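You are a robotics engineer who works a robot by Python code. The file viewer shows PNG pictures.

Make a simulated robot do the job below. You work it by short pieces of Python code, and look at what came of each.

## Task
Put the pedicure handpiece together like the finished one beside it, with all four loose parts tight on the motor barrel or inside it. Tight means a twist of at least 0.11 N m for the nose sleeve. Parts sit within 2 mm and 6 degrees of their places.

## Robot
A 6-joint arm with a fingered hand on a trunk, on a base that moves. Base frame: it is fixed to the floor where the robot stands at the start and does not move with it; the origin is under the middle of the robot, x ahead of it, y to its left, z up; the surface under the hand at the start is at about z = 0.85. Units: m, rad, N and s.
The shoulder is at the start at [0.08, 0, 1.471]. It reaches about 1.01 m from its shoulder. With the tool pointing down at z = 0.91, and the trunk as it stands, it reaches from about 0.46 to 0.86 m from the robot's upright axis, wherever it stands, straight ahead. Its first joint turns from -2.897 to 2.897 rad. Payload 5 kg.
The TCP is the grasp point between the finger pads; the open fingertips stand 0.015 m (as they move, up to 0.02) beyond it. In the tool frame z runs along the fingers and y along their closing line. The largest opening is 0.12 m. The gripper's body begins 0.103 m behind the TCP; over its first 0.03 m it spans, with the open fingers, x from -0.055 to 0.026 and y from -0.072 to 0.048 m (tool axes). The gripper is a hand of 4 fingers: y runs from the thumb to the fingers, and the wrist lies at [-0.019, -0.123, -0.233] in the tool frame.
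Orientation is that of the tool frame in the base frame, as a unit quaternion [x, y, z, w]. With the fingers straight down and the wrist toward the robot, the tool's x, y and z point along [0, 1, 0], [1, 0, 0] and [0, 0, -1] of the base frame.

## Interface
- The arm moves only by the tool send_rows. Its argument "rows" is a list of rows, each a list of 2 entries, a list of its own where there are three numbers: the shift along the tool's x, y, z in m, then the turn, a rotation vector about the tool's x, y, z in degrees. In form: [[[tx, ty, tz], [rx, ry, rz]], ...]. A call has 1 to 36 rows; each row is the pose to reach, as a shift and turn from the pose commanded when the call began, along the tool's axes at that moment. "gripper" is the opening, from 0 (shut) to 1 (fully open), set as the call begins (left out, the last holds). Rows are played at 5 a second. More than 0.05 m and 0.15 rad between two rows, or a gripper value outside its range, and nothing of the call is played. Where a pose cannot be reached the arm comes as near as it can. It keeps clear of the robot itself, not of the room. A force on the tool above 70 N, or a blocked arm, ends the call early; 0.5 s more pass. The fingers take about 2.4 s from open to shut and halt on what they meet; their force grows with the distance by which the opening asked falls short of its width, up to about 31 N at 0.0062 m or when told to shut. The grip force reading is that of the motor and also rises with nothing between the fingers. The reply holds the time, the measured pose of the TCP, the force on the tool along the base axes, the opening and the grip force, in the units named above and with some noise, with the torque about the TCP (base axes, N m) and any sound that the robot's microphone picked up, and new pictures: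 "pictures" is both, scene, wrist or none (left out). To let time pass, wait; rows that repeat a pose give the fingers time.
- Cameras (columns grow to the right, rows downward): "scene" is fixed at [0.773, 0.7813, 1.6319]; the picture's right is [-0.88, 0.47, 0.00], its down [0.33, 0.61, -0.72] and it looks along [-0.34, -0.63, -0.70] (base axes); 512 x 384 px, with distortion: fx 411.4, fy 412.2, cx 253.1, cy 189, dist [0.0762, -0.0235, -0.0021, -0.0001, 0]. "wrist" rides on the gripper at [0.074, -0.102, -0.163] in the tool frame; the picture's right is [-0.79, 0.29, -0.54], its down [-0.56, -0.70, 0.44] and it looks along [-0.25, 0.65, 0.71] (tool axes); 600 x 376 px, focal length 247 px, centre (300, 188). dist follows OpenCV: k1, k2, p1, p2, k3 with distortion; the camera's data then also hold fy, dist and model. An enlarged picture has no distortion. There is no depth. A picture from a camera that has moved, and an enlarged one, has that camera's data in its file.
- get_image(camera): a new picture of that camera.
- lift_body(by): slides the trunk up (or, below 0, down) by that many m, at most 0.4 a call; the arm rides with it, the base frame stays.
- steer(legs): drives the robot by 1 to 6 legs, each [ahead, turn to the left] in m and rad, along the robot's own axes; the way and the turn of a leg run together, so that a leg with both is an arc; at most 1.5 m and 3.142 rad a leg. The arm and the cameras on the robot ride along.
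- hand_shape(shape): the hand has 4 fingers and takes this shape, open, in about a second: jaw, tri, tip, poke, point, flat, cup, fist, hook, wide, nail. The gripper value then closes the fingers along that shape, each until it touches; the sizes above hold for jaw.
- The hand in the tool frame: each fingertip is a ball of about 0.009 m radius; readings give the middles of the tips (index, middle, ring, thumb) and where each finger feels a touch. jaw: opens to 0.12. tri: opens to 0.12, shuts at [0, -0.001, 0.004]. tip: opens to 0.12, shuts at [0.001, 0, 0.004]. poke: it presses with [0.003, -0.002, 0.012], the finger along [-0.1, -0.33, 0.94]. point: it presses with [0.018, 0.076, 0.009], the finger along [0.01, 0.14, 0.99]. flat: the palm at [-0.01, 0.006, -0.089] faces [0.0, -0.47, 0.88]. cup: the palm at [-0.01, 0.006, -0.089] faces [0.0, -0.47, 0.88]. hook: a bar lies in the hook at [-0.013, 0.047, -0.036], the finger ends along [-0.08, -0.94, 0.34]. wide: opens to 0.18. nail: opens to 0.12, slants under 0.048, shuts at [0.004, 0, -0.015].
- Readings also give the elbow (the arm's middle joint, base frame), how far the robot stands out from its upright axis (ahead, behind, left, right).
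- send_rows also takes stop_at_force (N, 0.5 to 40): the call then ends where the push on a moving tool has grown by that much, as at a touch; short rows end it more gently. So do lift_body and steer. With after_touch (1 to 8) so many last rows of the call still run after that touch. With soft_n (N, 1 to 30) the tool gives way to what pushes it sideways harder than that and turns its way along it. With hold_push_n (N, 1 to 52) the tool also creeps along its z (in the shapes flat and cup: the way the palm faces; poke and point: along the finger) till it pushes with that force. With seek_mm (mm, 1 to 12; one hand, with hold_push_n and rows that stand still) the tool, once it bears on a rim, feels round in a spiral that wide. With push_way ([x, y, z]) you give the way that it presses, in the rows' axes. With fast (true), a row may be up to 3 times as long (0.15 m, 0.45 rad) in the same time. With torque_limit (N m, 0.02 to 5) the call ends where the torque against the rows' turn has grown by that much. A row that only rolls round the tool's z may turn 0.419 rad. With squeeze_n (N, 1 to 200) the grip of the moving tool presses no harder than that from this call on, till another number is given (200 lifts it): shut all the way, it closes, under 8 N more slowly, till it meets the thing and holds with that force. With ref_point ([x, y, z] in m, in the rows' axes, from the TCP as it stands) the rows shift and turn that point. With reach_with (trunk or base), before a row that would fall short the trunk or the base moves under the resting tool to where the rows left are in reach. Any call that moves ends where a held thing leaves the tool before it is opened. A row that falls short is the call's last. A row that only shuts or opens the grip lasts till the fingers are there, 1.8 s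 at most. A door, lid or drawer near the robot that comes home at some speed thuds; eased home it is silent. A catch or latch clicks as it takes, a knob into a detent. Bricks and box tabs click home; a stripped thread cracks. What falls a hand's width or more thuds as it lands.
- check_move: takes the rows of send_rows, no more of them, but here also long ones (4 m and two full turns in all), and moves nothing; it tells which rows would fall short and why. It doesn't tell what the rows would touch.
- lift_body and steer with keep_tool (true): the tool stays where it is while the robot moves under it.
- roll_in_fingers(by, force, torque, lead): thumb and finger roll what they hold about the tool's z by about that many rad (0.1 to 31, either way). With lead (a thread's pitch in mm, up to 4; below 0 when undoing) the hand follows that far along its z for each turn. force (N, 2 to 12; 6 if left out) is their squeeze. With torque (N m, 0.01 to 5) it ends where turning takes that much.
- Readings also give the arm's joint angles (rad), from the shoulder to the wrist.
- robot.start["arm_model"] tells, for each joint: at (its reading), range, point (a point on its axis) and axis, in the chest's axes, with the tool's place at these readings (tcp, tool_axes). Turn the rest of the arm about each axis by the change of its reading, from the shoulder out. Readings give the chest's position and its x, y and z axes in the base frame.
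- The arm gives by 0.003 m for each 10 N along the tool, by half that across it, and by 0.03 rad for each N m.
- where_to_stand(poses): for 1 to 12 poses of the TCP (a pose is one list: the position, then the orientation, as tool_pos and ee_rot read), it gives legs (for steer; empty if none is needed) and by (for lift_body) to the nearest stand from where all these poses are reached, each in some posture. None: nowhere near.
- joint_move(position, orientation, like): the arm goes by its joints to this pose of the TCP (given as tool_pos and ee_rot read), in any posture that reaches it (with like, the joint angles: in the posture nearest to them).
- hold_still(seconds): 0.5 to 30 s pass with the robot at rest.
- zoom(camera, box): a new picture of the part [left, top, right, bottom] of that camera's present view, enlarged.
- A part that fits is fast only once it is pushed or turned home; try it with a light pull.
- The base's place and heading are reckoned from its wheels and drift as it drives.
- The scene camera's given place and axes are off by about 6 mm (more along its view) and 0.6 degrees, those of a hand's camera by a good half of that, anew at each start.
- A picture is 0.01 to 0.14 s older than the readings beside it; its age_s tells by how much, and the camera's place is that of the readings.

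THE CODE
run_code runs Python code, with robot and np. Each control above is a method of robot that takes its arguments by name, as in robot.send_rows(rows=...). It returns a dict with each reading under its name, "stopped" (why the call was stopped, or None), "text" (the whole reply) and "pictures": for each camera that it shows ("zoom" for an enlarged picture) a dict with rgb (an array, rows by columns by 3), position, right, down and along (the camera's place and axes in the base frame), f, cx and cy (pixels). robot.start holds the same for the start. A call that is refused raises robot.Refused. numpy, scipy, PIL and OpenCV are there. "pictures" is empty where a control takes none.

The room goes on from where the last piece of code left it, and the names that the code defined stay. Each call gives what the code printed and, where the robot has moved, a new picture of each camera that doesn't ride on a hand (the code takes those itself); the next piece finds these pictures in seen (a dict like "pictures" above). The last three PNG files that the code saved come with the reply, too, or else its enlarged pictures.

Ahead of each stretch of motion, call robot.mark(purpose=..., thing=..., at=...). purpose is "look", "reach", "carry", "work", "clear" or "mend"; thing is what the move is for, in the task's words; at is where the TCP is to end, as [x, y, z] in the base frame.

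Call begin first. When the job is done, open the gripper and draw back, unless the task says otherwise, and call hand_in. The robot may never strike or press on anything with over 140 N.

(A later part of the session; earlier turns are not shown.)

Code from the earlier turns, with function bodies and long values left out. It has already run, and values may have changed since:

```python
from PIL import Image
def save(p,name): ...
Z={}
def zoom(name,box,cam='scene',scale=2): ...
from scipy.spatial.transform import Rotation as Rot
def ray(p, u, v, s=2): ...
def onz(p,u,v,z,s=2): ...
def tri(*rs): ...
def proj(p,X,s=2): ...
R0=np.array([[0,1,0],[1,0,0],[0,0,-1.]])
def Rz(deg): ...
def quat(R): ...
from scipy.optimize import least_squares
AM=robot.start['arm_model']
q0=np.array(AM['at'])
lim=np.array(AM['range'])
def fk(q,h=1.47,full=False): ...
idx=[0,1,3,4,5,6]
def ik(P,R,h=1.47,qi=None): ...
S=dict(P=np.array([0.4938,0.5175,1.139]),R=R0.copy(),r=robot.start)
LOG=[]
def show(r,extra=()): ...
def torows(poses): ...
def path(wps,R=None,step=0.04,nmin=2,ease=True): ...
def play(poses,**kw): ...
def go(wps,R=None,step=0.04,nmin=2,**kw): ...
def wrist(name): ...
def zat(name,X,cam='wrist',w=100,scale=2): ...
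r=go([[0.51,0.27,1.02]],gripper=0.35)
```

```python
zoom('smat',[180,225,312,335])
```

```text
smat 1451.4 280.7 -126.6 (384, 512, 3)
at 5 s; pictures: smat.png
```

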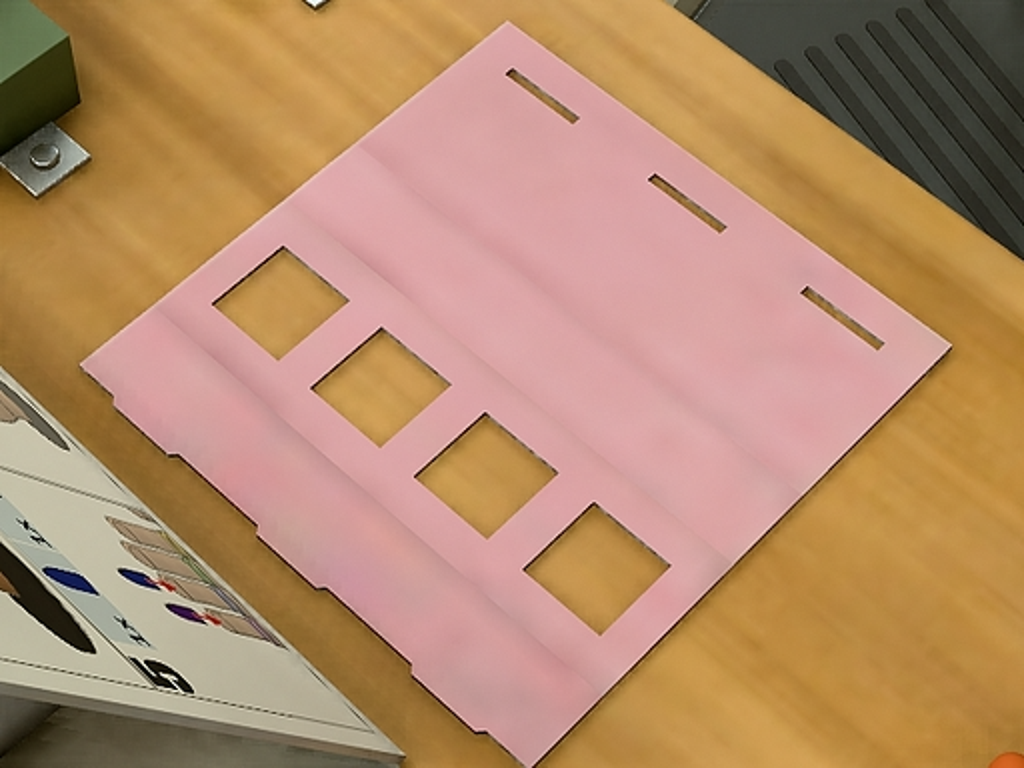

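```python
OBS={}  # feature -> list of (picture,u,v,sigma)
def ob(f,*l,sig=2.0):
    for (n,u,v) in l: OBS.setdefault(f,[]).append((n,u,v,sig))
ob('barrel',('e',420,163),('f',597,196))
ob('spindle',('b',633,337),('f',546,657),('w1a',818,333))
ob('mandrel',('b',417,213),('f',637,654),('w1a',1039,354))
ob('sbolt',('b',814,681),('f',317,646),('w1a',383,332))
ob('sc1',('b',686,639),('f',373,590))
ob('sc2',('b',826,537),('f',386,714),('w1a',504,451))
ob('sc3',('b',279,317),('f',591,599),('w1a',994,295))
ob('sc4',('f',611,713),('w1a',1018,503))
ob('sb1',('b',693,711),('f',332,589))
ob('sb2',('b',831,612),('w1a',435,457))
ob('bc2',('e',730,412),('f',390,286))
ob('bb2',('e',754,543),('f',311,293))
ob('bbolt',('e',683,644),('w1b',1152,514))
ob('nose',('a',333,209),('f',848,218))
ob('m1',('smat',80,364),('w1b',940,317))
ob('m2',('smat',508,20),('w1',531,671))
ob('m3',('smat',951,346),('w1',149,654))
ob('m4',('smat',532,766),('w1b',168,73),('w0',530,522))
ob('q1',('smat',600,635),('w1b',165,257))
ob('q2',('smat',670,565),('w1b',111,388))
ob('q3',('smat',283,245),('w1b',873,561))
ob('q4',('smat',212,303),('w1b',883,448))
ob('capbase',('d',512,428),('g',570,432),sig=5)
TIPOBS=[]  # (picture,u,v,sigma,toolpoint,posekey)
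POSE={}
def key(n):
    p=Z[n]; return 'scene' if np.linalg.norm(np.array(p['position'])-[0.773,0.7813,1.6319])<1e-3 else tuple(np.round(p['position'],4))
def regpose(n,r):
    POSE[key(n)]=(np.array(r['tool_pos']),Rot.from_quat(r['ee_rot']).as_matrix())
regpose('f',robot.start); regpose('w1',S['r'])
TIPOBS+=[('s1',523,533,4,[0.0001,0.0295,0.0049],key('w1')),('s1',797,420,4,[0,-0.0319,0.0044],key('w1')),('w1b',1117,408,4,[0.0001,0.0295,0.0049],key('w1'))]
CAL=dict(scene=np.zeros(6),hand=np.zeros(6),pose={})
def corr(p,cal=None):
    cal=CAL if cal is None else cal
    M=np.array([p['right'],p['down'],p['along']]).T; o=np.array(p['position'],float)
    sc=np.linalg.norm(o-[0.773,0.7813,1.6319])<1e-3
    k=tuple(np.round(o,4))
    d=cal['scene'] if sc else cal['hand']
    o=o+M@d[3:]; M=M@Rot.from_rotvec(d[:3]).as_matrix()
    if not sc and k in cal['pose']:
        e=cal['pose'][k]; c=POSE[k][0]; Re=Rot.from_rotvec(e[:3]).as_matrix()
        o=c+Re@(o-c)+e[3:]; M=Re@M
    return dict(position=o,right=M[:,0],down=M[:,1],along=M[:,2],f=p['f'],cx=p['cx'],cy=p['cy'])
def C(n): return corr(Z[n])
FE={}
FLAT=['m1','m2','m3','m4','q1','q2','q3','q4','sb1','sb2','bb2','capbase']
def ba(verbose=True):
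    fs=[f for f in OBS]; ks=list(POSE)
    X0=[tri(*[ray(C(n),u,v) for n,u,v,s in OBS[f]])[0] if len(OBS[f])>1 else onz(C(OBS[f][0][0]),*OBS[f][0][1:3],0.85) for f in fs]
    x0=np.r_[np.zeros(12+6*len(ks)),np.ravel(X0),0.85]
    def un(x): return dict(scene=x[:6],hand=x[6:12],pose={k:x[12+6*i:18+6*i] for i,k in enumerate(ks)}),dict(zip(fs,x[12+6*len(ks):-1].reshape(-1,3)))
    def res(x,lab=None):
        cal,X=un(x); cc={}
        def cam(n):
            if n not in cc: cc[n]=corr(Z[n],cal)
            return cc[n]
        r=[x[:3]/0.007,x[3:6]/[0.004,0.004,0.008],x[6:9]/0.004,x[9:12]/[0.0025,0.0025,0.004]]
        for k in ks: r.append(cal['pose'][k]/[0.0012,0.0012,0.0012,0.0005,0.0005,0.0005])
        for f in fs:
            for n,u,v,s in OBS[f]:
                e=proj(cam(n),X[f])-[u,v]; r.append(e/s)
                if lab is not None and np.linalg.norm(e/s)>1.5: lab.append((f,n,e))
            if f in FLAT: r.append([(X[f][2]-x[-1]-(0.0007 if f[0] in 'mq' else 0))/0.0005])
        for n,u,v,s,tp,k in TIPOBS:
            c,R=POSE[k]; e=cal['pose'][k]; P=c+Rot.from_rotvec(e[:3]).as_matrix()@R@tp+e[3:]
            e=proj(cam(n),P)-[u,v]; r.append(e/s)
            if lab is not None: lab.append(('tip',n,e))
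        return np.concatenate(r)
    s=least_squares(res,x0,x_scale=1e-3,loss='soft_l1',f_scale=2)
    cal,X=un(s.x); CAL.update(cal); FE.update(X)
    cov=np.linalg.inv(s.jac.T@s.jac); sd=un(np.sqrt(np.diag(cov)))[1]
    if verbose:
        lab=[];res(s.x,lab)
        for l in lab: print(l)
        print('cost',s.cost,'table',s.x[-1]);print('scene',cal['scene'],'hand',cal['hand'])
        for k in ks: print(k,cal['pose'][k])
        for f in fs:
            if f[0] not in 'q' and f not in ('m1','m2','m3','m4'): print(f,X[f],sd[f])
ba()
```

```text
('spindle', 'f', array([-1.3659,  3.5378]))
('tip', 's1', array([ 2.8313, -1.1939]))
('tip', 's1', array([0.2428, 4.401 ]))
('tip', 'w1b', array([ 2.1702, -1.7792]))
cost 14.608334534752062 table 0.8498202123607266
scene [-0.0018  0.0068 -0.      0.0036  0.0056 -0.0027] hand [ 0.0009 -0.0028  0.0054  0.0001 -0.0046 -0.0016]
(np.float64(0.3925), np.float64(0.5906), np.float64(1.3027)) [ 0.0007  0.     -0.001  -0.0001  0.     -0.0002]
(np.float64(0.4077), np.float64(0.3426), np.float64(1.1797)) [-0.0003  0.0002  0.0008  0.0001 -0.0001  0.0002]
barrel [0.6522 0.1274 0.9346] [0.0011 0.0017 0.0016]
spindle [0.5306 0.1116 0.904 ] [0.001  0.0015 0.0014]
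mandrel [0.5474 0.0648 0.8975] [0.0011 0.0017 0.0015]
sbolt [0.5196 0.1478 0.8542] [0.001  0.0014 0.0015]
sc1 [0.5373 0.1405 0.8664] [0.001  0.0017 0.0018]
sc2 [0.5092 0.1316 0.8665] [0.001  0.0015 0.0015]
sc3 [0.5669 0.0459 0.8667] [0.0011 0.0018 0.0016]
sc4 [0.5392 0.0361 0.8662] [0.0015 0.0035 0.0032]
sb1 [0.5373 0.1406 0.8497] [0.001  0.0015 0.0015]
sb2 [0.5094 0.1316 0.8496] [0.001  0.0015 0.0015]
bc2 [0.6159 0.159  0.8833] [0.001  0.0016 0.0018]
bb2 [0.6161 0.1605 0.8499] [0.0011 0.0015 0.0015]
bbolt [0.6359 0.1789 0.854 ] [0.0011 0.0014 0.0016]
nose [0.6777 0.046  0.9644] [0.0013 0.0021 0.0017]
capbase [0.4794 0.5182 0.8496] [0.0011 0.001  0.0015]
at 5 s; pictures: none, as the robot has not moved
```

```python
robot.mark(purpose='reach',thing='spindle',at=[0.531,0.1115,0.902])
r=go([[0.528,0.135,0.965],[0.531,0.1115,0.93]],gripper=0.25)
zat('w2a',FE['spindle']+[0,0,0.005],w=130); regpose('w2a',r)
zat('s2',FE['spindle']+[0,0,0.01],cam='scene',w=64)
wrist('w2')
```

```text
t 6.7 pos [0.529, 0.1122, 0.9325] cmd [0.531  0.1115 0.93  ] rot [-0.081  0.081  0.   ] F [-0.5, -0.2, 0.1] T [0.02, -0.03, -0.01] open 0.0296 gf 0.2 stopped None
    fingertips: [[0.0004, 0.0232, 0.0054], [-0.0102, -0.0041, -0.0556], [-0.0334, -0.0072, -0.0653], [-0.0009, -0.0255, 0.0028]]
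    joints allow a turn about the tool's z of: [0.873, -1.396]
w2a 1140.9 364.6 -82.0 (376, 600, 3)
s2 3297.6 584.5 112.1 (384, 512, 3)
at 7 s; pictures: scene, w2a.png, s2.png, w2.png
```

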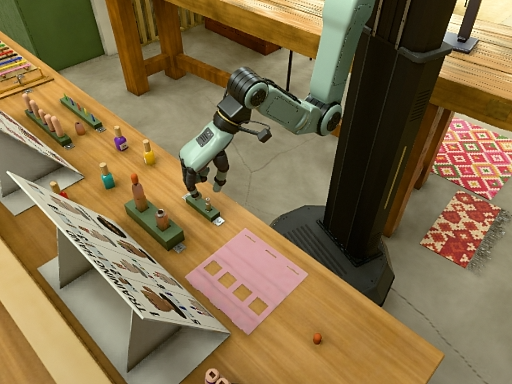

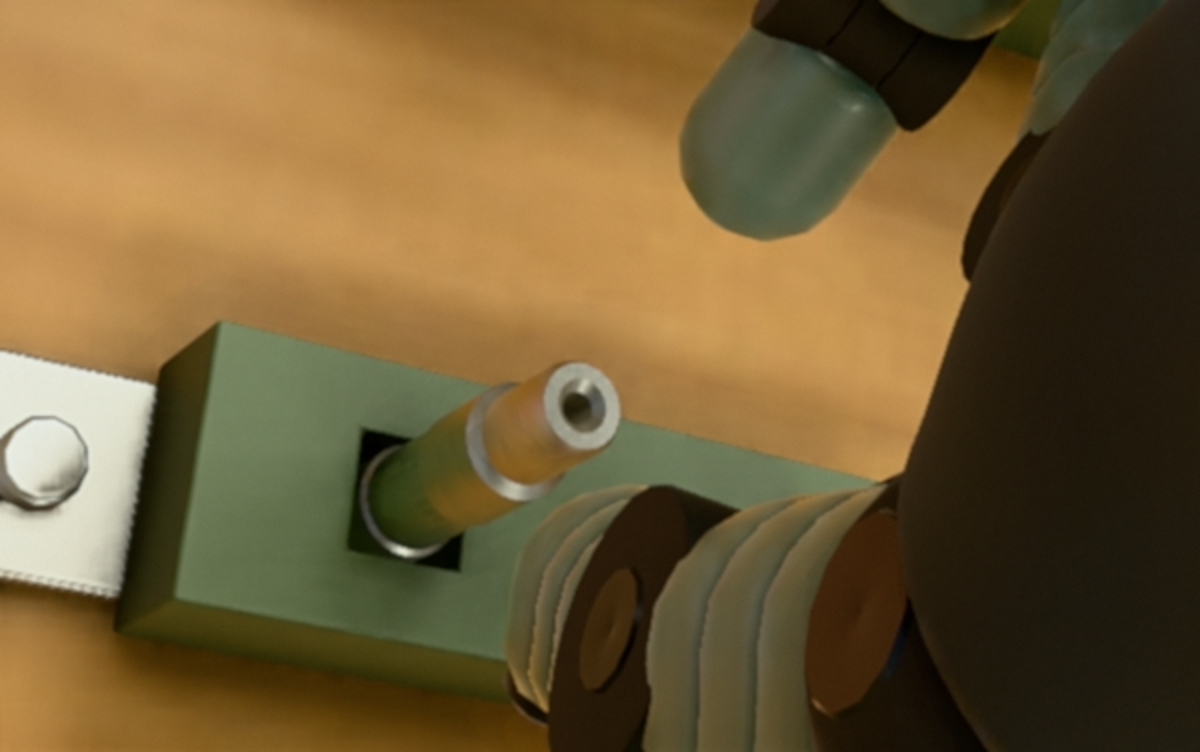

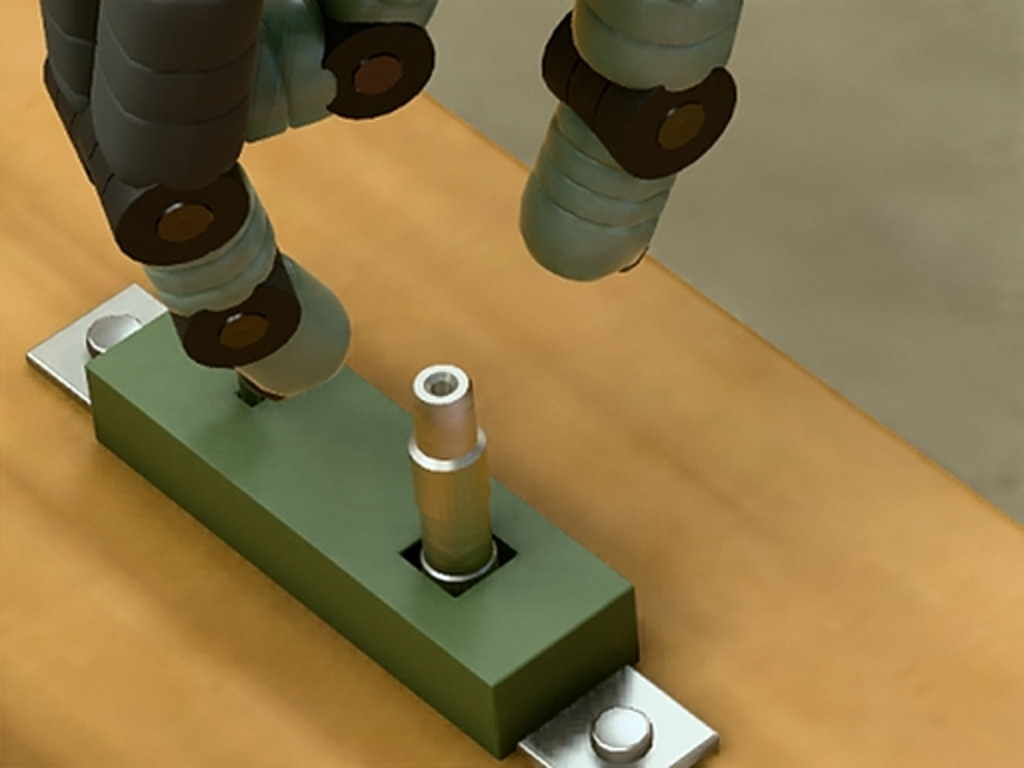

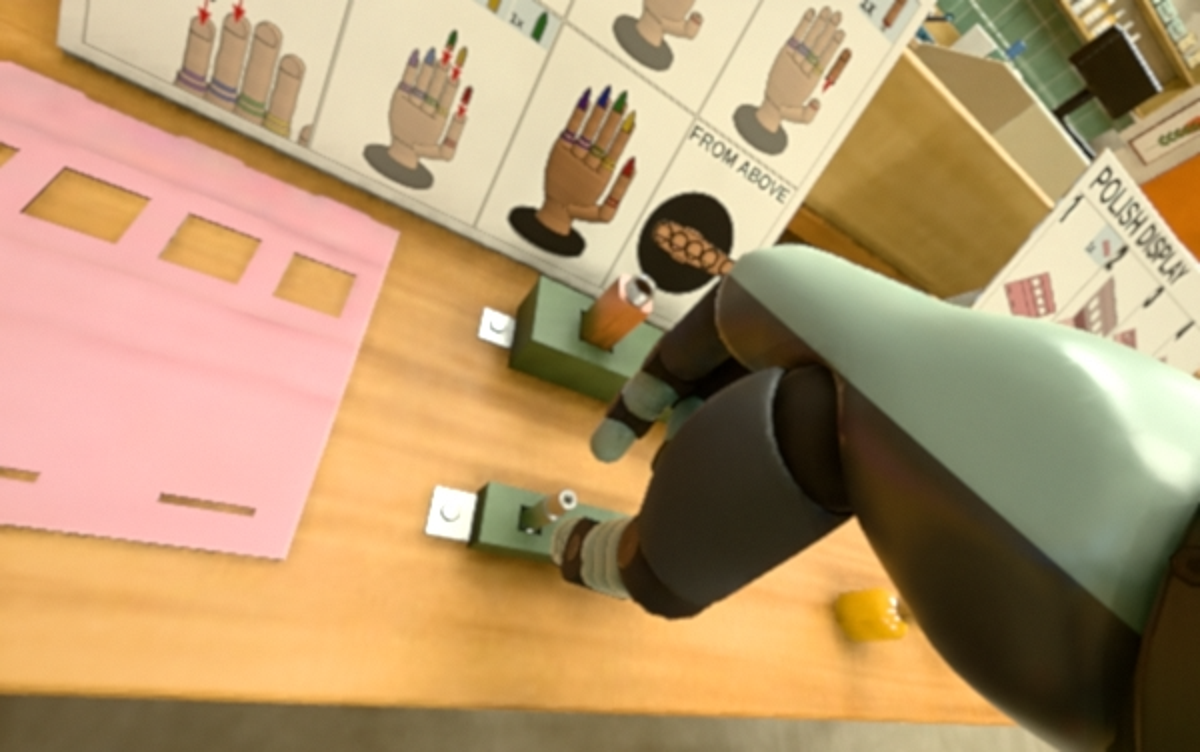

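```python
zoom('w2b',[230,122,350,197],cam='wrist')
zoom('w2c',[100,90,240,178],cam='wrist')
print(Z['w2a']['position'],Z['w2b']['position'],Z['w2']['position'])
```

```text
w2b 1236.0 350.0 330.5 (376, 600, 3)
w2c 1056.2 855.5 418.7 (376, 600, 3)
[0.4279 0.1862 1.0958] [0.4279 0.1862 1.0958] [0.4279 0.1862 1.0958]
at 7 s; pictures: w2b.png, w2c.png
```

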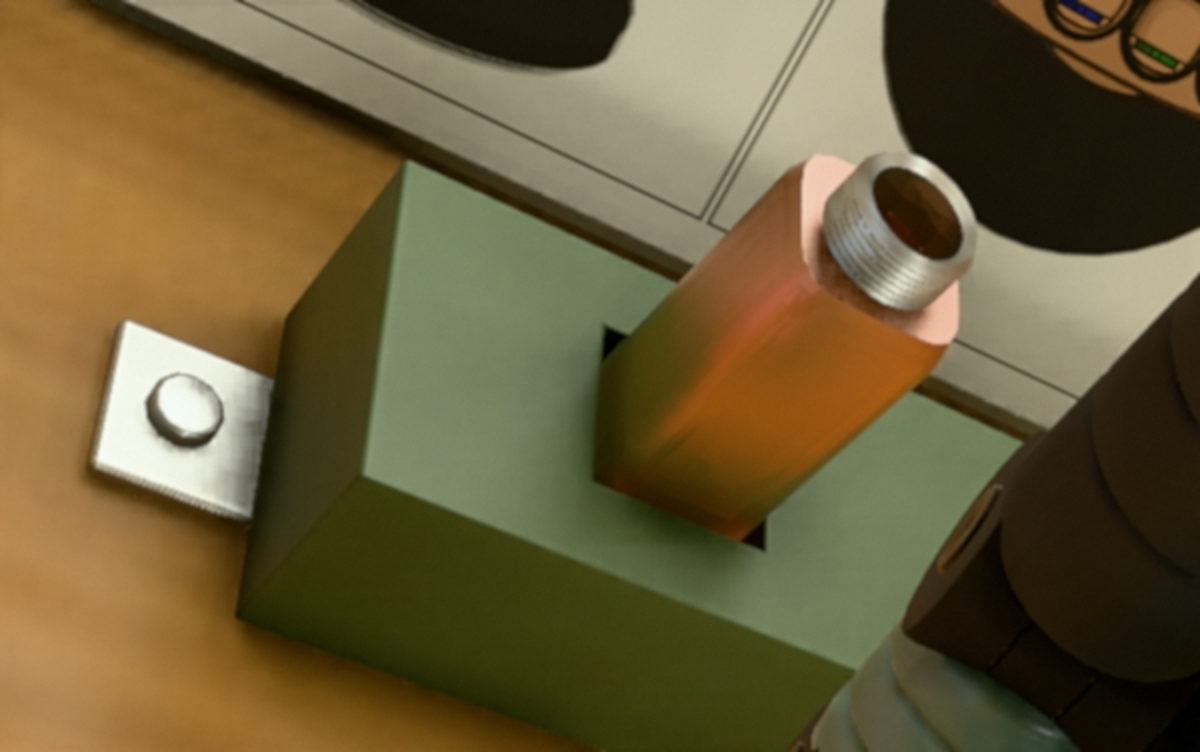

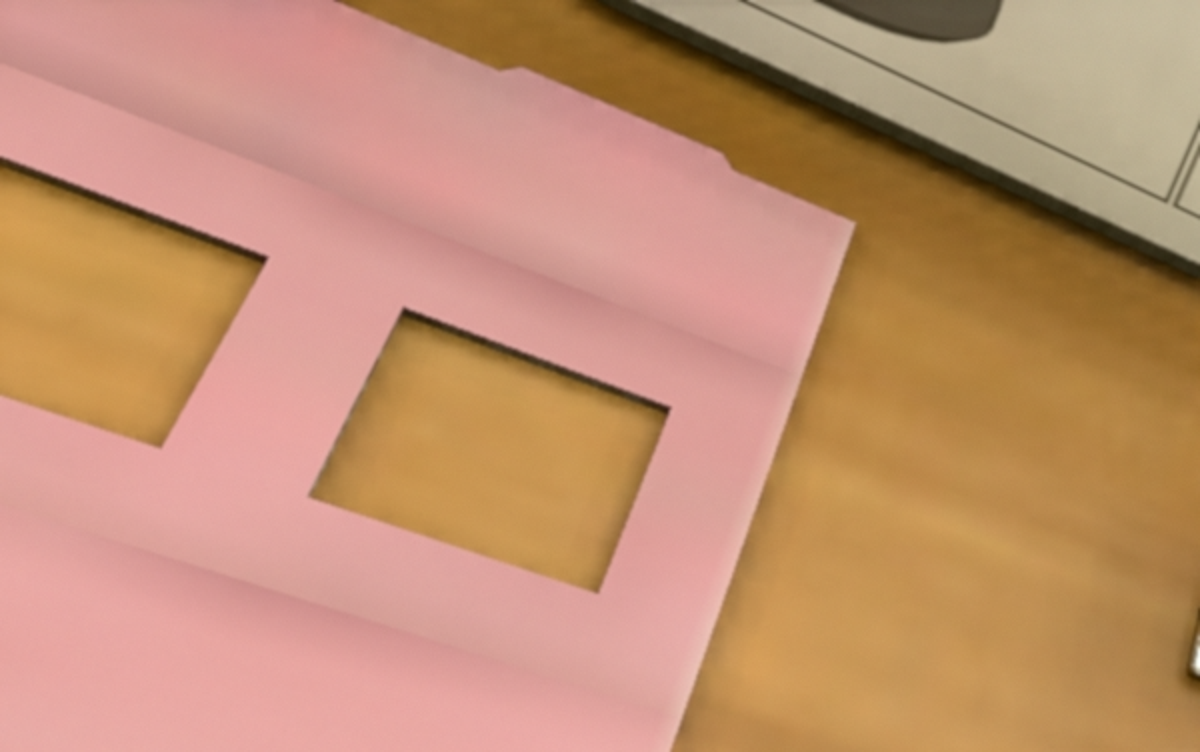

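```python
ob('barrel',('w2b',917,212)); ob('spindle',('w2a',582,406)); ob('sbolt',('w2a',45,458),sig=3)
ob('sc1',('w2a',220,321));ob('sc2',('w2a',177,597));ob('sb2',('w2a',116,631));ob('sb1',('w2a',161,367),sig=3)
ob('bc2',('w2b',364,475));ob('bb2',('w2b',238,616));ob('bbolt',('w2b',190,405),sig=3)
ob('bc1',('e',499,574),('w2b',407,161))
ob('m1',('w2c',855,223));ob('q3',('w2c',599,593));ob('q4',('w2c',671,407));ob('m2',('w2',286,559))
k=key('w2a')
TIPOBS+=[('s2',289,328,5,[0.0004,0.0232,0.0054],k),('s2',584,218,5,[-0.0009,-0.0255,0.0028],k),('w2a',766,154,5,[0.0004,0.0232,0.0054],k)]
ba()
```

```text
('spindle', 'w1a', array([-0.0916, -5.3279]))
('tip', 's1', array([-1.3969,  1.3487]))
('tip', 's1', array([-2.3224,  7.0317]))
('tip', 'w1b', array([  3.9888, -13.5862]))
('tip', 's2', array([7.4651, 5.2045]))
('tip', 's2', array([ 3.9915, -8.678 ]))
('tip', 'w2a', array([0.4991, 6.529 ]))
cost 31.430163626653048 table 0.8508200417058617
scene [ 0.      0.0066 -0.002   0.0042  0.0067  0.0007] hand [ 0.0029 -0.0026  0.003  -0.0003 -0.0023 -0.0015]
(np.float64(0.3925), np.float64(0.5906), np.float64(1.3027)) [ 0.0004  0.0004 -0.0012 -0.0001 -0.0002 -0.0002]
(np.float64(0.4077), np.float64(0.3426), np.float64(1.1797)) [-0.     -0.0004  0.0014  0.0005  0.0004  0.001 ]
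(np.float64(0.4279), np.float64(0.1862), np.float64(1.0958)) [-0.     -0.     -0.0001 -0.0003 -0.0002 -0.0005]
barrel [0.651  0.1279 0.9349] [0.0007 0.0008 0.001 ]
spindle [0.5301 0.113  0.9059] [0.0007 0.0008 0.001 ]
mandrel [0.5468 0.0658 0.8988] [0.0007 0.001  0.0011]
sbolt [0.519  0.1483 0.8557] [0.0007 0.0008 0.0011]
sc1 [0.5366 0.1409 0.8677] [0.0007 0.0008 0.001 ]
sc2 [0.5087 0.1319 0.8678] [0.0007 0.0008 0.0011]
sc3 [0.5663 0.0471 0.8683] [0.0008 0.0011 0.0012]
sc4 [0.5386 0.0374 0.8679] [0.0013 0.003  0.0029]
sb1 [0.5364 0.1409 0.8508] [0.0007 0.0008 0.001 ]
sb2 [0.5087 0.1319 0.8507] [0.0007 0.0008 0.001 ]
bc2 [0.615  0.1602 0.8853] [0.0007 0.0008 0.001 ]
bb2 [0.6149 0.1604 0.8506] [0.0007 0.0008 0.001 ]
bbolt [0.6346 0.1794 0.8553] [0.0007 0.0008 0.0011]
nose [0.6766 0.0473 0.9653] [0.0008 0.0015 0.0014]
capbase [0.478  0.5169 0.8506] [0.001  0.0009 0.0011]
bc1 [0.6616 0.1751 0.8855] [0.0007 0.0008 0.001 ]
at 7 s; pictures: none, as the robot has not moved
```

```python
for l in LOG:
    P,R=fk(np.array(l['joint angles']),0); print(l['t'],l['tool_pos'],P+l['chest position'],l['chest position'],Rot.from_matrix(R@R0.T).as_rotvec(degrees=True),l['trunk travel left (down, up)'])
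p=Z['w0']; M0=np.array([p['right'],p['down'],p['along']]).T
Rt=np.array(AM['tool_axes']).T; Mt=Rt.T@M0; ot=Rt.T@(p['position']-(np.array(AM['tcp'])+[0,0,1.47])); print(Mt,ot)
def tcpcam(p):
    M=np.array([p['right'],p['down'],p['along']]).T; R=Rot.from_matrix(M@Mt.T).as_matrix(); return p['position']-R@ot,R
for n in ('w0','w1','w2'):
    P,R=tcpcam(Z[n]); POSE[key(n)]=(P,R); print(n,P,Rot.from_matrix(R@R0.T).as_rotvec(degrees=True))
def regpose(n,r=None): POSE[key(n)]=tcpcam(Z[n])
ba()
```

```text
0.9 [0.4939, 0.5182, 1.139] [0.4936 0.517  1.1398] [0.0001, 0.0003, 1.4702] [0.0289 0.0055 0.0253] [-0.75, 0.09]
2.7 [0.4935, 0.5178, 1.0417] [0.4931 0.5155 1.0418] [-0.0002, -0.0008, 1.3739] [ 0.0125  0.0092 -0.0188] [-0.65, 0.19]
4.9 [0.5099, 0.2702, 1.0183] [0.5093 0.2691 1.0188] [0.0, -0.0009, 1.3739] [0.188  0.0244 0.0499] [-0.65, 0.19]
6.7 [0.529, 0.1122, 0.9325] [0.5289 0.1113 0.933 ] [0.0001, -0.0007, 1.3739] [0.0614 0.1033 0.0544] [-0.65, 0.19]
[[-0.7888 -0.5605 -0.2525]
 [ 0.2882 -0.7001  0.6533]
 [-0.5429  0.4426  0.7138]] [ 0.074  -0.101  -0.1632]
w0 [0.4935 0.5167 1.1395] [ 0.0229  0.0115 -0.    ]
w1 [0.5087 0.2691 1.0163] [ 0.171  -0.0019 -0.0309]
w2 [0.5286 0.1123 0.9324] [0.0152 0.1276 0.0024]
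('spindle', 'w1a', array([-0.1275, -5.3077]))
('tip', 's1', array([-0.7985,  1.666 ]))
('tip', 's1', array([-2.209 ,  7.6756]))
('tip', 'w1b', array([ 2.7796, -3.6785]))
('tip', 's2', array([6.8544, 4.6072]))
('tip', 's2', array([ 3.5205, -9.519 ]))
('tip', 'w2a', array([1.2851, 2.1982]))
cost 27.211421879432272 table 0.8502481816859117
scene [ 0.0002  0.0065 -0.002   0.0047  0.007   0.0015] hand [ 0.0027 -0.0027  0.003  -0.0006 -0.0016 -0.0014]
(np.float64(0.3925), np.float64(0.5906), np.float64(1.3027)) [ 0.0004  0.0003 -0.0012 -0.0001 -0.0002 -0.0002]
(np.float64(0.4077), np.float64(0.3426), np.float64(1.1797)) [ 0.     -0.0004  0.0014  0.0006  0.0003  0.001 ]
(np.float64(0.4279), np.float64(0.1862), np.float64(1.0958)) [-0.     -0.     -0.0001 -0.0003 -0.0002 -0.0005]
barrel [0.6504 0.1278 0.9343] [0.0007 0.0007 0.0009]
spindle [0.5295 0.1128 0.9053] [0.0006 0.0007 0.0009]
mandrel [0.5462 0.0656 0.8983] [0.0007 0.001  0.0011]
sbolt [0.5184 0.1482 0.8551] [0.0007 0.0007 0.001 ]
sc1 [0.536  0.1407 0.8671] [0.0006 0.0007 0.001 ]
sc2 [0.5081 0.1317 0.8672] [0.0006 0.0007 0.001 ]
sc3 [0.5657 0.0469 0.8678] [0.0007 0.001  0.0011]
sc4 [0.538  0.0373 0.8674] [0.0013 0.0029 0.0028]
sb1 [0.5358 0.1407 0.8502] [0.0007 0.0008 0.001 ]
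sb2 [0.5081 0.1318 0.8502] [0.0007 0.0008 0.001 ]
bc2 [0.6144 0.16   0.8847] [0.0007 0.0007 0.0009]
bb2 [0.6143 0.1602 0.85  ] [0.0007 0.0007 0.001 ]
bbolt [0.634  0.1792 0.8547] [0.0007 0.0008 0.001 ]
nose [0.676  0.0471 0.9647] [0.0008 0.0014 0.0013]
capbase [0.4774 0.5168 0.85  ] [0.001  0.0008 0.001 ]
bc1 [0.661  0.175  0.8849] [0.0007 0.0007 0.001 ]
at 7 s; pictures: none, as the robot has not moved
```

```python
def tips(r):
    f=np.array(r['fingertips']); return f[0],f[3]
def tipmid(r):
    a,b=tips(r); return np.array(r['tool_pos'])+Rot.from_quat(r['ee_rot']).as_matrix()@((a+b)/2)
r=go([S['P']+[0.0005,0.001,-0.0295]],step=0.012,gripper=0.17)
print(tipmid(r))
zat('w3a',FE['spindle']+[0,0,-0.01],w=100); regpose('w3a'); print(POSE[key('w3a')][0])
zat('s3',FE['spindle']+[0,0,-0.005],cam='scene',w=64)
```

```text
t 7.9 pos [0.531, 0.112, 0.9006] cmd [0.5315 0.1125 0.9005] rot [-0.081  0.081  0.   ] F [0.4, 0.3, 0.2] T [-0.02, 0.03, 0.01] open 0.0178 gf 0.0 stopped None
    fingertips: [[0.0026, 0.0197, 0.0046], [-0.0118, -0.0043, -0.0559], [-0.033, -0.0079, -0.0662], [-0.0002, -0.0202, 0.0036]]
    joints allow a turn about the tool's z of: [1.047, -1.571]
[0.5307 0.1132 0.8965]
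w3a 1475.3 329.8 -143.2 (376, 600, 3)
[0.5299 0.113  0.9005]
s3 3297.6 576.6 79.7 (384, 512, 3)
at 8 s; pictures: scene, w3a.png, s3.png
```

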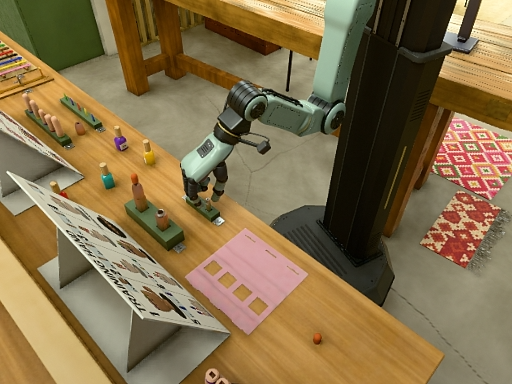

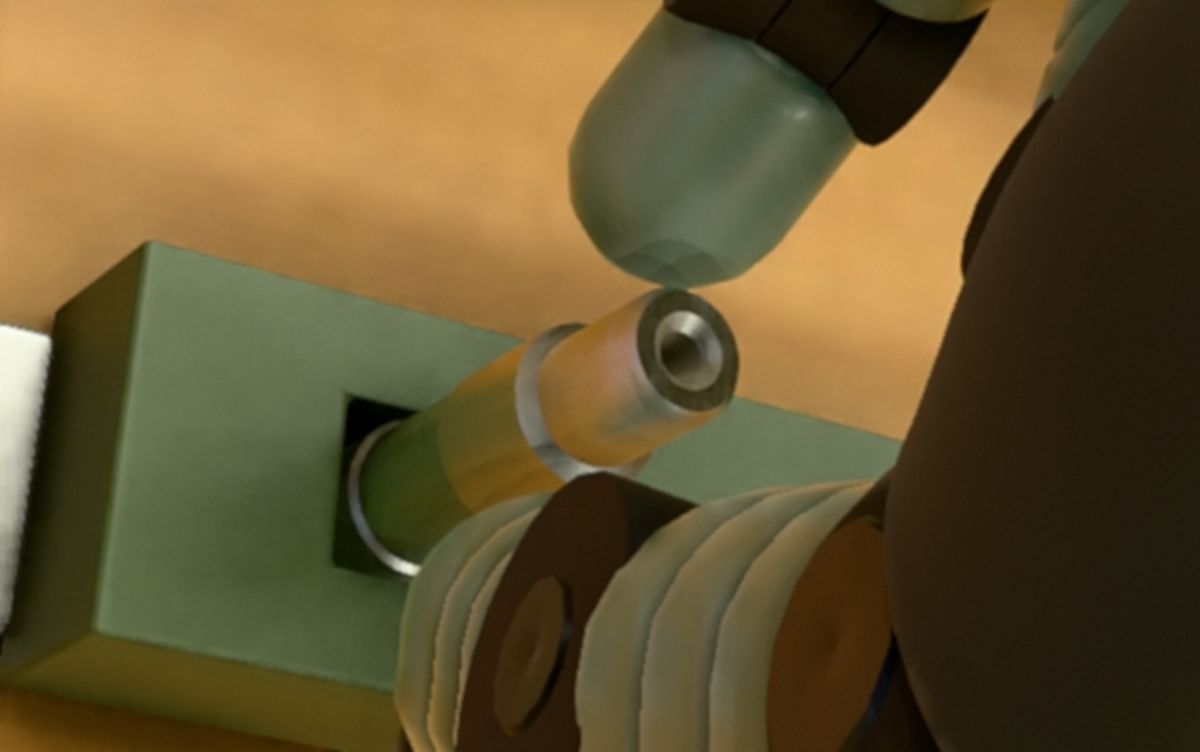

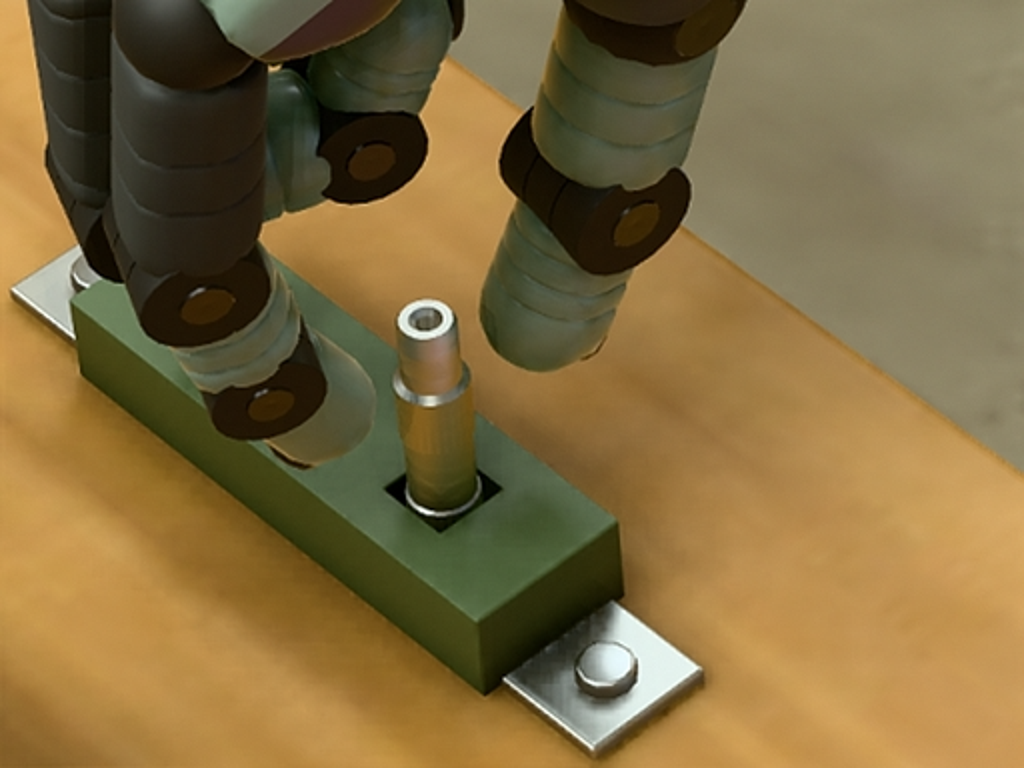

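```python
ob('spindle',('w3a',688,350));ob('sc1',('w3a',147,241));ob('sc2',('w3a',95,631))
k=key('w3a')
TIPOBS+=[('s3',312,402,5,[0.0026,0.0197,0.0046],k),('s3',545,308,5,[-0.0002,-0.0202,0.0036],k),('w3a',678,180,5,[0.0026,0.0197,0.0046],k)]
ba(False); print(FE['spindle'],FE['barrel'],POSE[k][0]+CAL['pose'][k][3:])
r=play([(S['P'],S['R'])]*2,gripper=0,squeeze_n=15)
print(tipmid(r))
zat('w4a',FE['spindle']+[0,0,-0.01],w=100)
zat('s4',FE['spindle']+[0,0,-0.005],cam='scene',w=64)
```

```text
[0.5299 0.114  0.9059] [0.6507 0.1288 0.9347] [0.5298 0.1125 0.9008]
t 9.4 pos [0.5312, 0.112, 0.9006] cmd [0.5315 0.1125 0.9005] rot [0. 0. 0.] F [0.7, -0.1, 0.3] T [0.0, 0.01, 0.0] open 0.0045 gf 15.1 stopped None
    mean force: [-0.01, -0.02, 0.11]
    fingertips: [[0.0018, 0.0108, 0.005], [-0.01, -0.0051, -0.0657], [-0.0331, -0.0067, -0.0726], [-0.0009, -0.0114, 0.003]]
    touch: [[0.0018, 0.0059, 0.0062], -, -, [-0.0002, -0.0051, 0.0039]]
    joints allow a turn about the tool's z of: [1.047, -1.571]
[0.5309 0.1125 0.8966]
w4a 1475.3 329.8 -137.3 (376, 600, 3)
s4 3297.6 576.6 79.7 (384, 512, 3)
at 9 s; pictures: scene, w4a.png, s4.png
```

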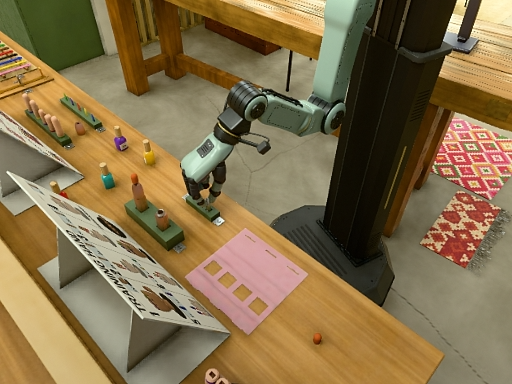

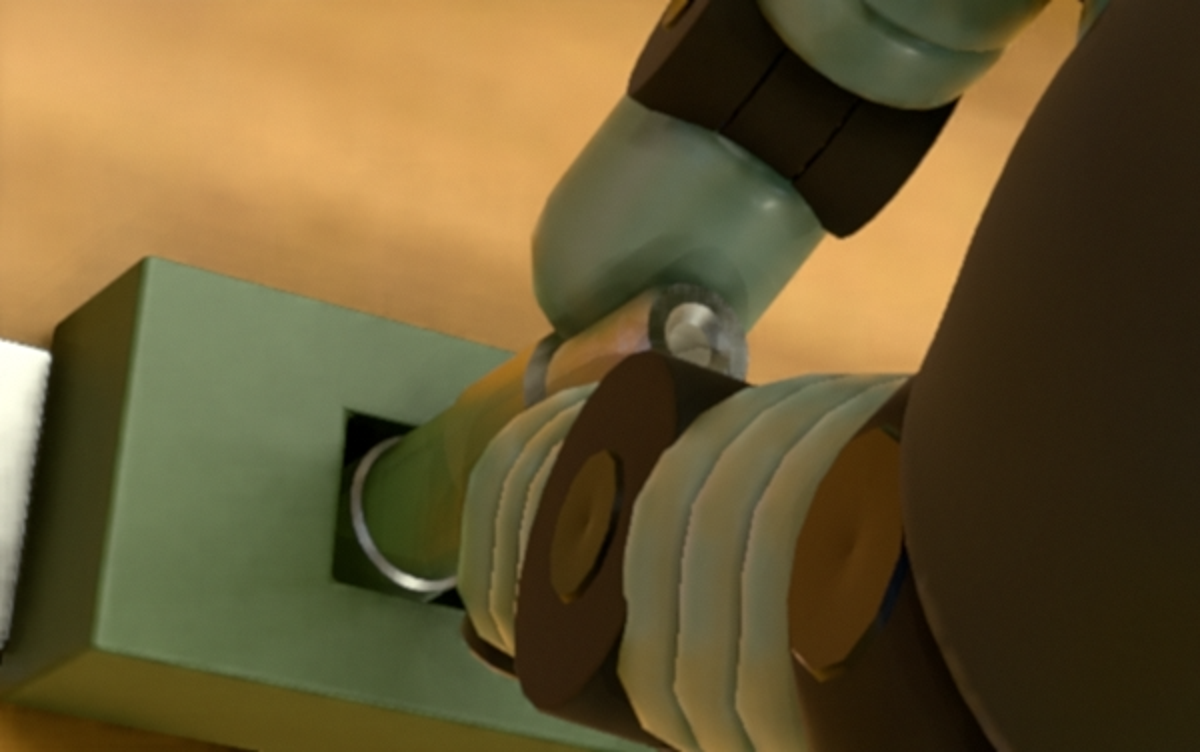

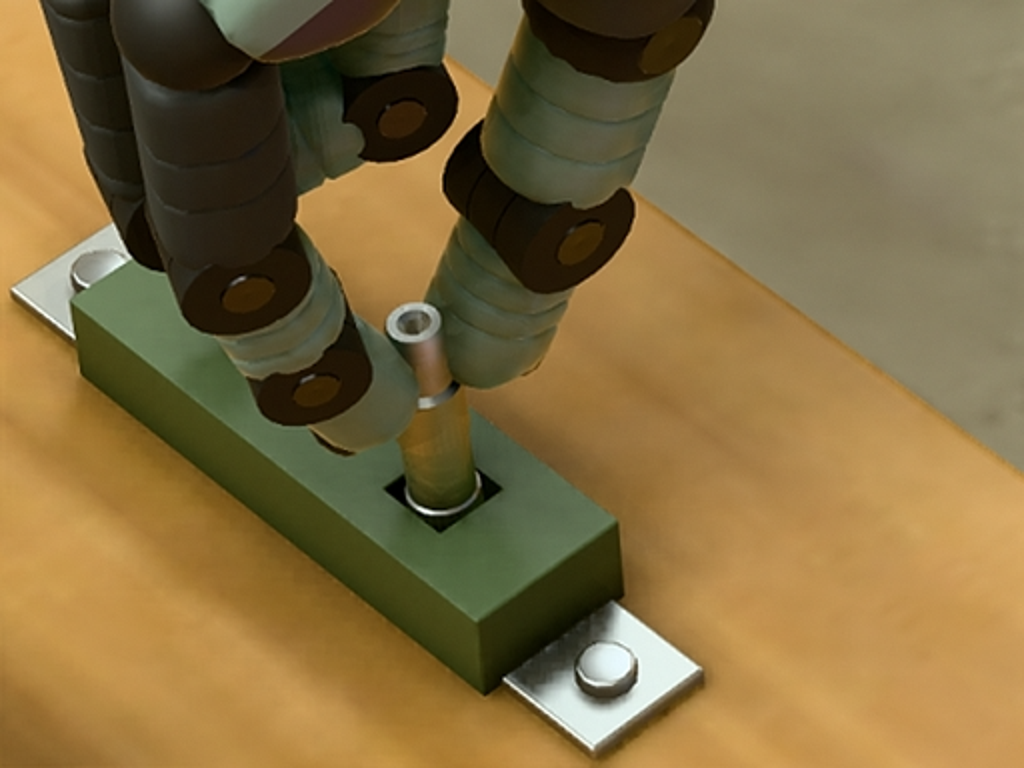

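```python
robot.mark(purpose='carry',thing='spindle',at=[0.651,0.128,0.96])
P=S['P'].copy()
ps=[(P+[0,0,z],S['R']) for z in (0.004,0.011,0.02,0.032)]
S0=dict(S); S['P']=ps[-1][0]
ps+=path([[0.55,0.115,0.975],[0.60,0.122,0.997],[0.652,0.128,0.997]],step=0.03)
S['P']=P
r=play(ps)
B=FE['barrel']
zat('w5a',B+[0,0,0.028],w=140); regpose('w5a'); print(POSE[key('w5a')][0])
zat('s5',B+[0,0,0.028],cam='scene',w=64)
```

```text
t 12.1 pos [0.6511, 0.1285, 0.9982] cmd [0.652 0.128 0.997] rot [-0.081   0.2431  0.    ] F [-0.2, -0.9, -0.1] T [-0.01, 0.01, -0.02] open 0.004 gf 15.5 stopped None
    fingertips: [[0.0018, 0.0108, 0.005], [-0.0112, -0.0024, -0.0695], [-0.0334, -0.0047, -0.078], [-0.0003, -0.0111, 0.003]]
    touch: [[0.0015, 0.0053, 0.0047], -, -, [0.0012, -0.0041, 0.0049]]
    joints allow a turn about the tool's z of: [0.873, -1.396]
w5a 1056.2 389.7 -81.2 (376, 600, 3)
[0.6498 0.129  0.9979]
s5 3303.1 967.7 48.0 (384, 512, 3)
at 12 s; pictures: scene, w5a.png, s5.png
```

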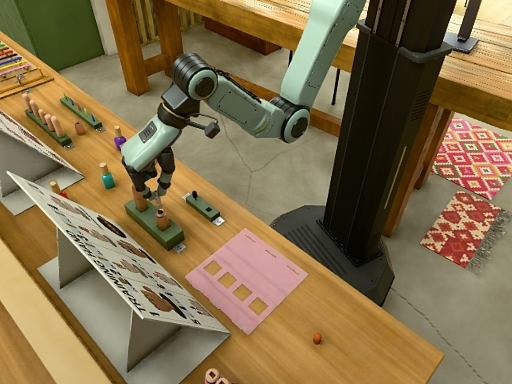

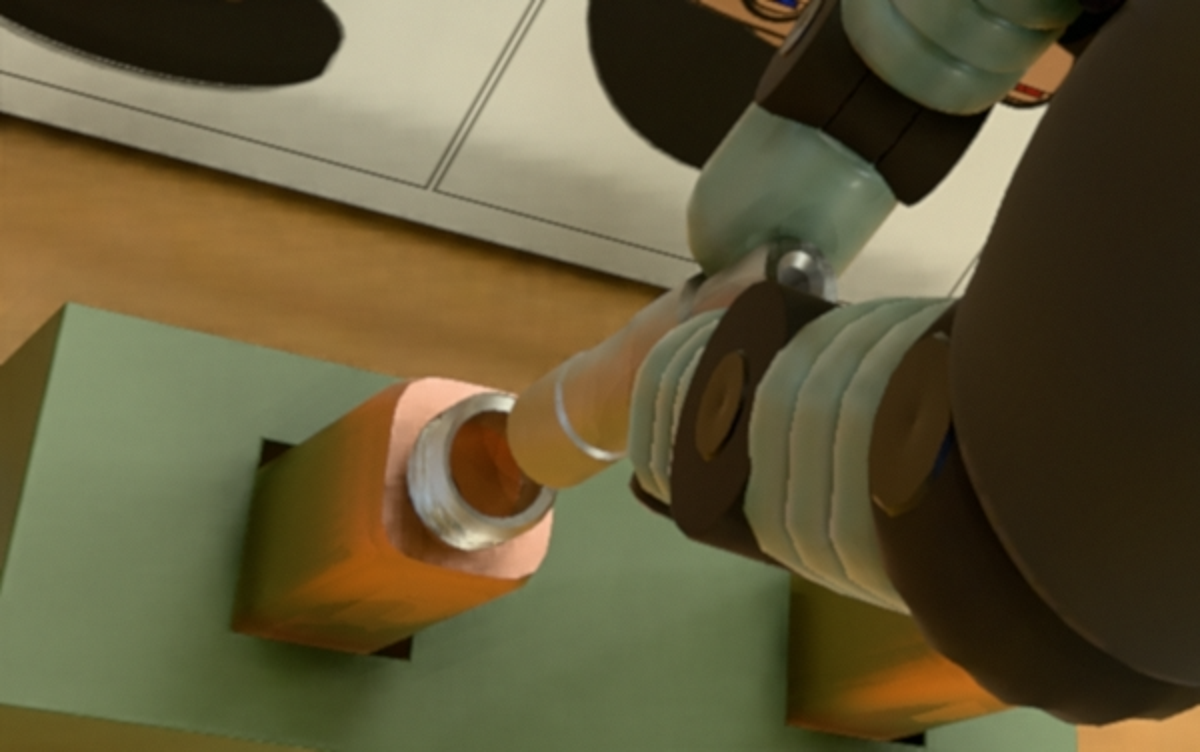

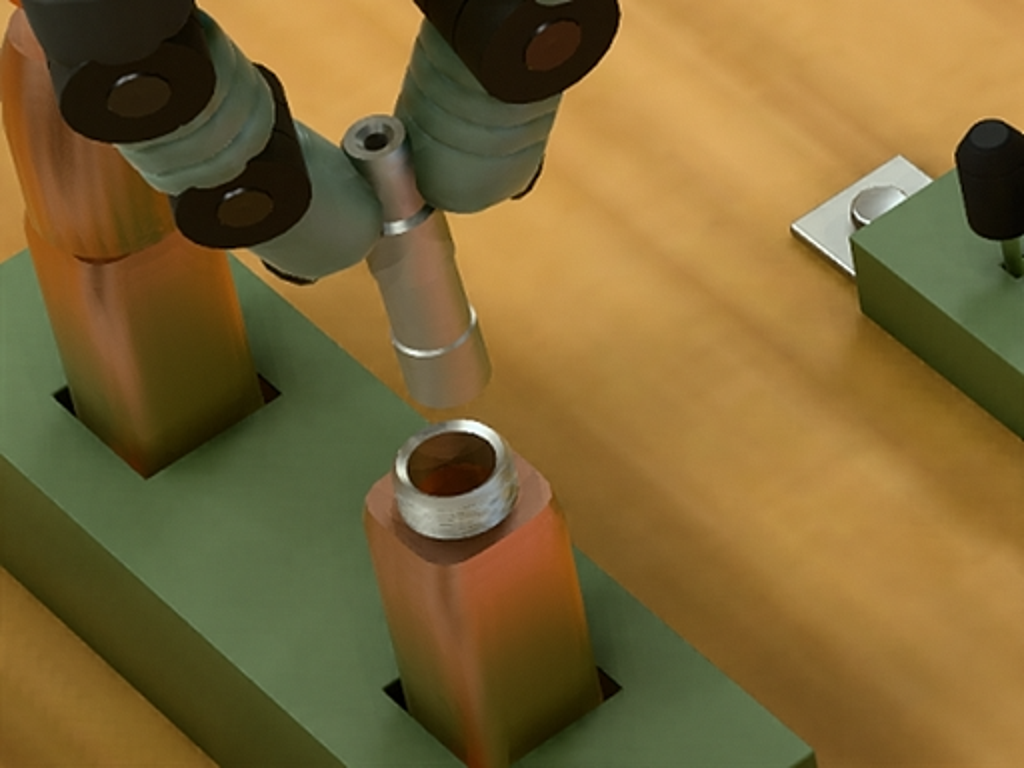

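```python
ob('barrel',('w5a',497,464),('s5',452,462)); ob('bc1',('w5a',67,302))
ba(False); B=FE['barrel']; print(B,CAL['pose'][key('w5a')])
top=tri(ray(C('s5'),375,137),ray(C('w5a'),802,273)); print(top)
ring=tri(ray(C('s5'),434,323),ray(C('w5a'),603,408)); print(ring)
bot=tri(ray(C('s5'),448,375),ray(C('w5a'),555,436)); print(bot)
import cv2
def draw(n,circles,out=None,crop=None):
    im=np.array(Image.open(n+'.png').convert('RGB')).copy(); c=C(n)
    for ctr,rad,ax in circles:
        ax=np.array(ax,float);ax/=np.linalg.norm(ax);e1=np.cross(ax,[1,0,0.]);e1/=np.linalg.norm(e1);e2=np.cross(ax,e1)
        for a in np.linspace(0,2*np.pi,40,endpoint=False):
            u,v=proj(c,ctr+rad*(np.cos(a)*e1+np.sin(a)*e2)); cv2.circle(im,(int(round(u)),int(round(v))),1,(0,255,255),-1)
    if crop: 
        im=im[crop[1]:crop[3],crop[0]:crop[2]]; im=cv2.resize(im,None,fx=2,fy=2,interpolation=cv2.INTER_CUBIC)
    Image.fromarray(im).save((out or n+'_o')+'.png')
ax=top[0]-bot[0]; print(ax,np.degrees(ax[:2]/ax[2]))
cs=[(top[0],0.0045,ax),(ring[0],0.006,ax),(bot[0],0.006,ax),(B,0.0063,[0,0,1])]
draw('s5',cs,crop=[250,80,650,580]);draw('w5a',cs,crop=[380,200,880,600])
```

```text
[0.6506 0.1289 0.9348] [-0.0002  0.0001  0.0001  0.     -0.0001 -0.    ]
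(array([0.652 , 0.131 , 1.0024]), [np.float64(0.000432817985560032), np.float64(0.00043281798556000665)])
(array([0.6492, 0.1299, 0.9636]), [np.float64(7.778390526798464e-05), np.float64(7.778390526806404e-05)])
(array([0.6488, 0.1298, 0.9528]), [np.float64(4.606107992228958e-06), np.float64(4.606107992057957e-06)])
[0.0032 0.0012 0.0496] [3.6943 1.3298]
at 12 s; pictures: s5_o.png, w5a_o.png
```

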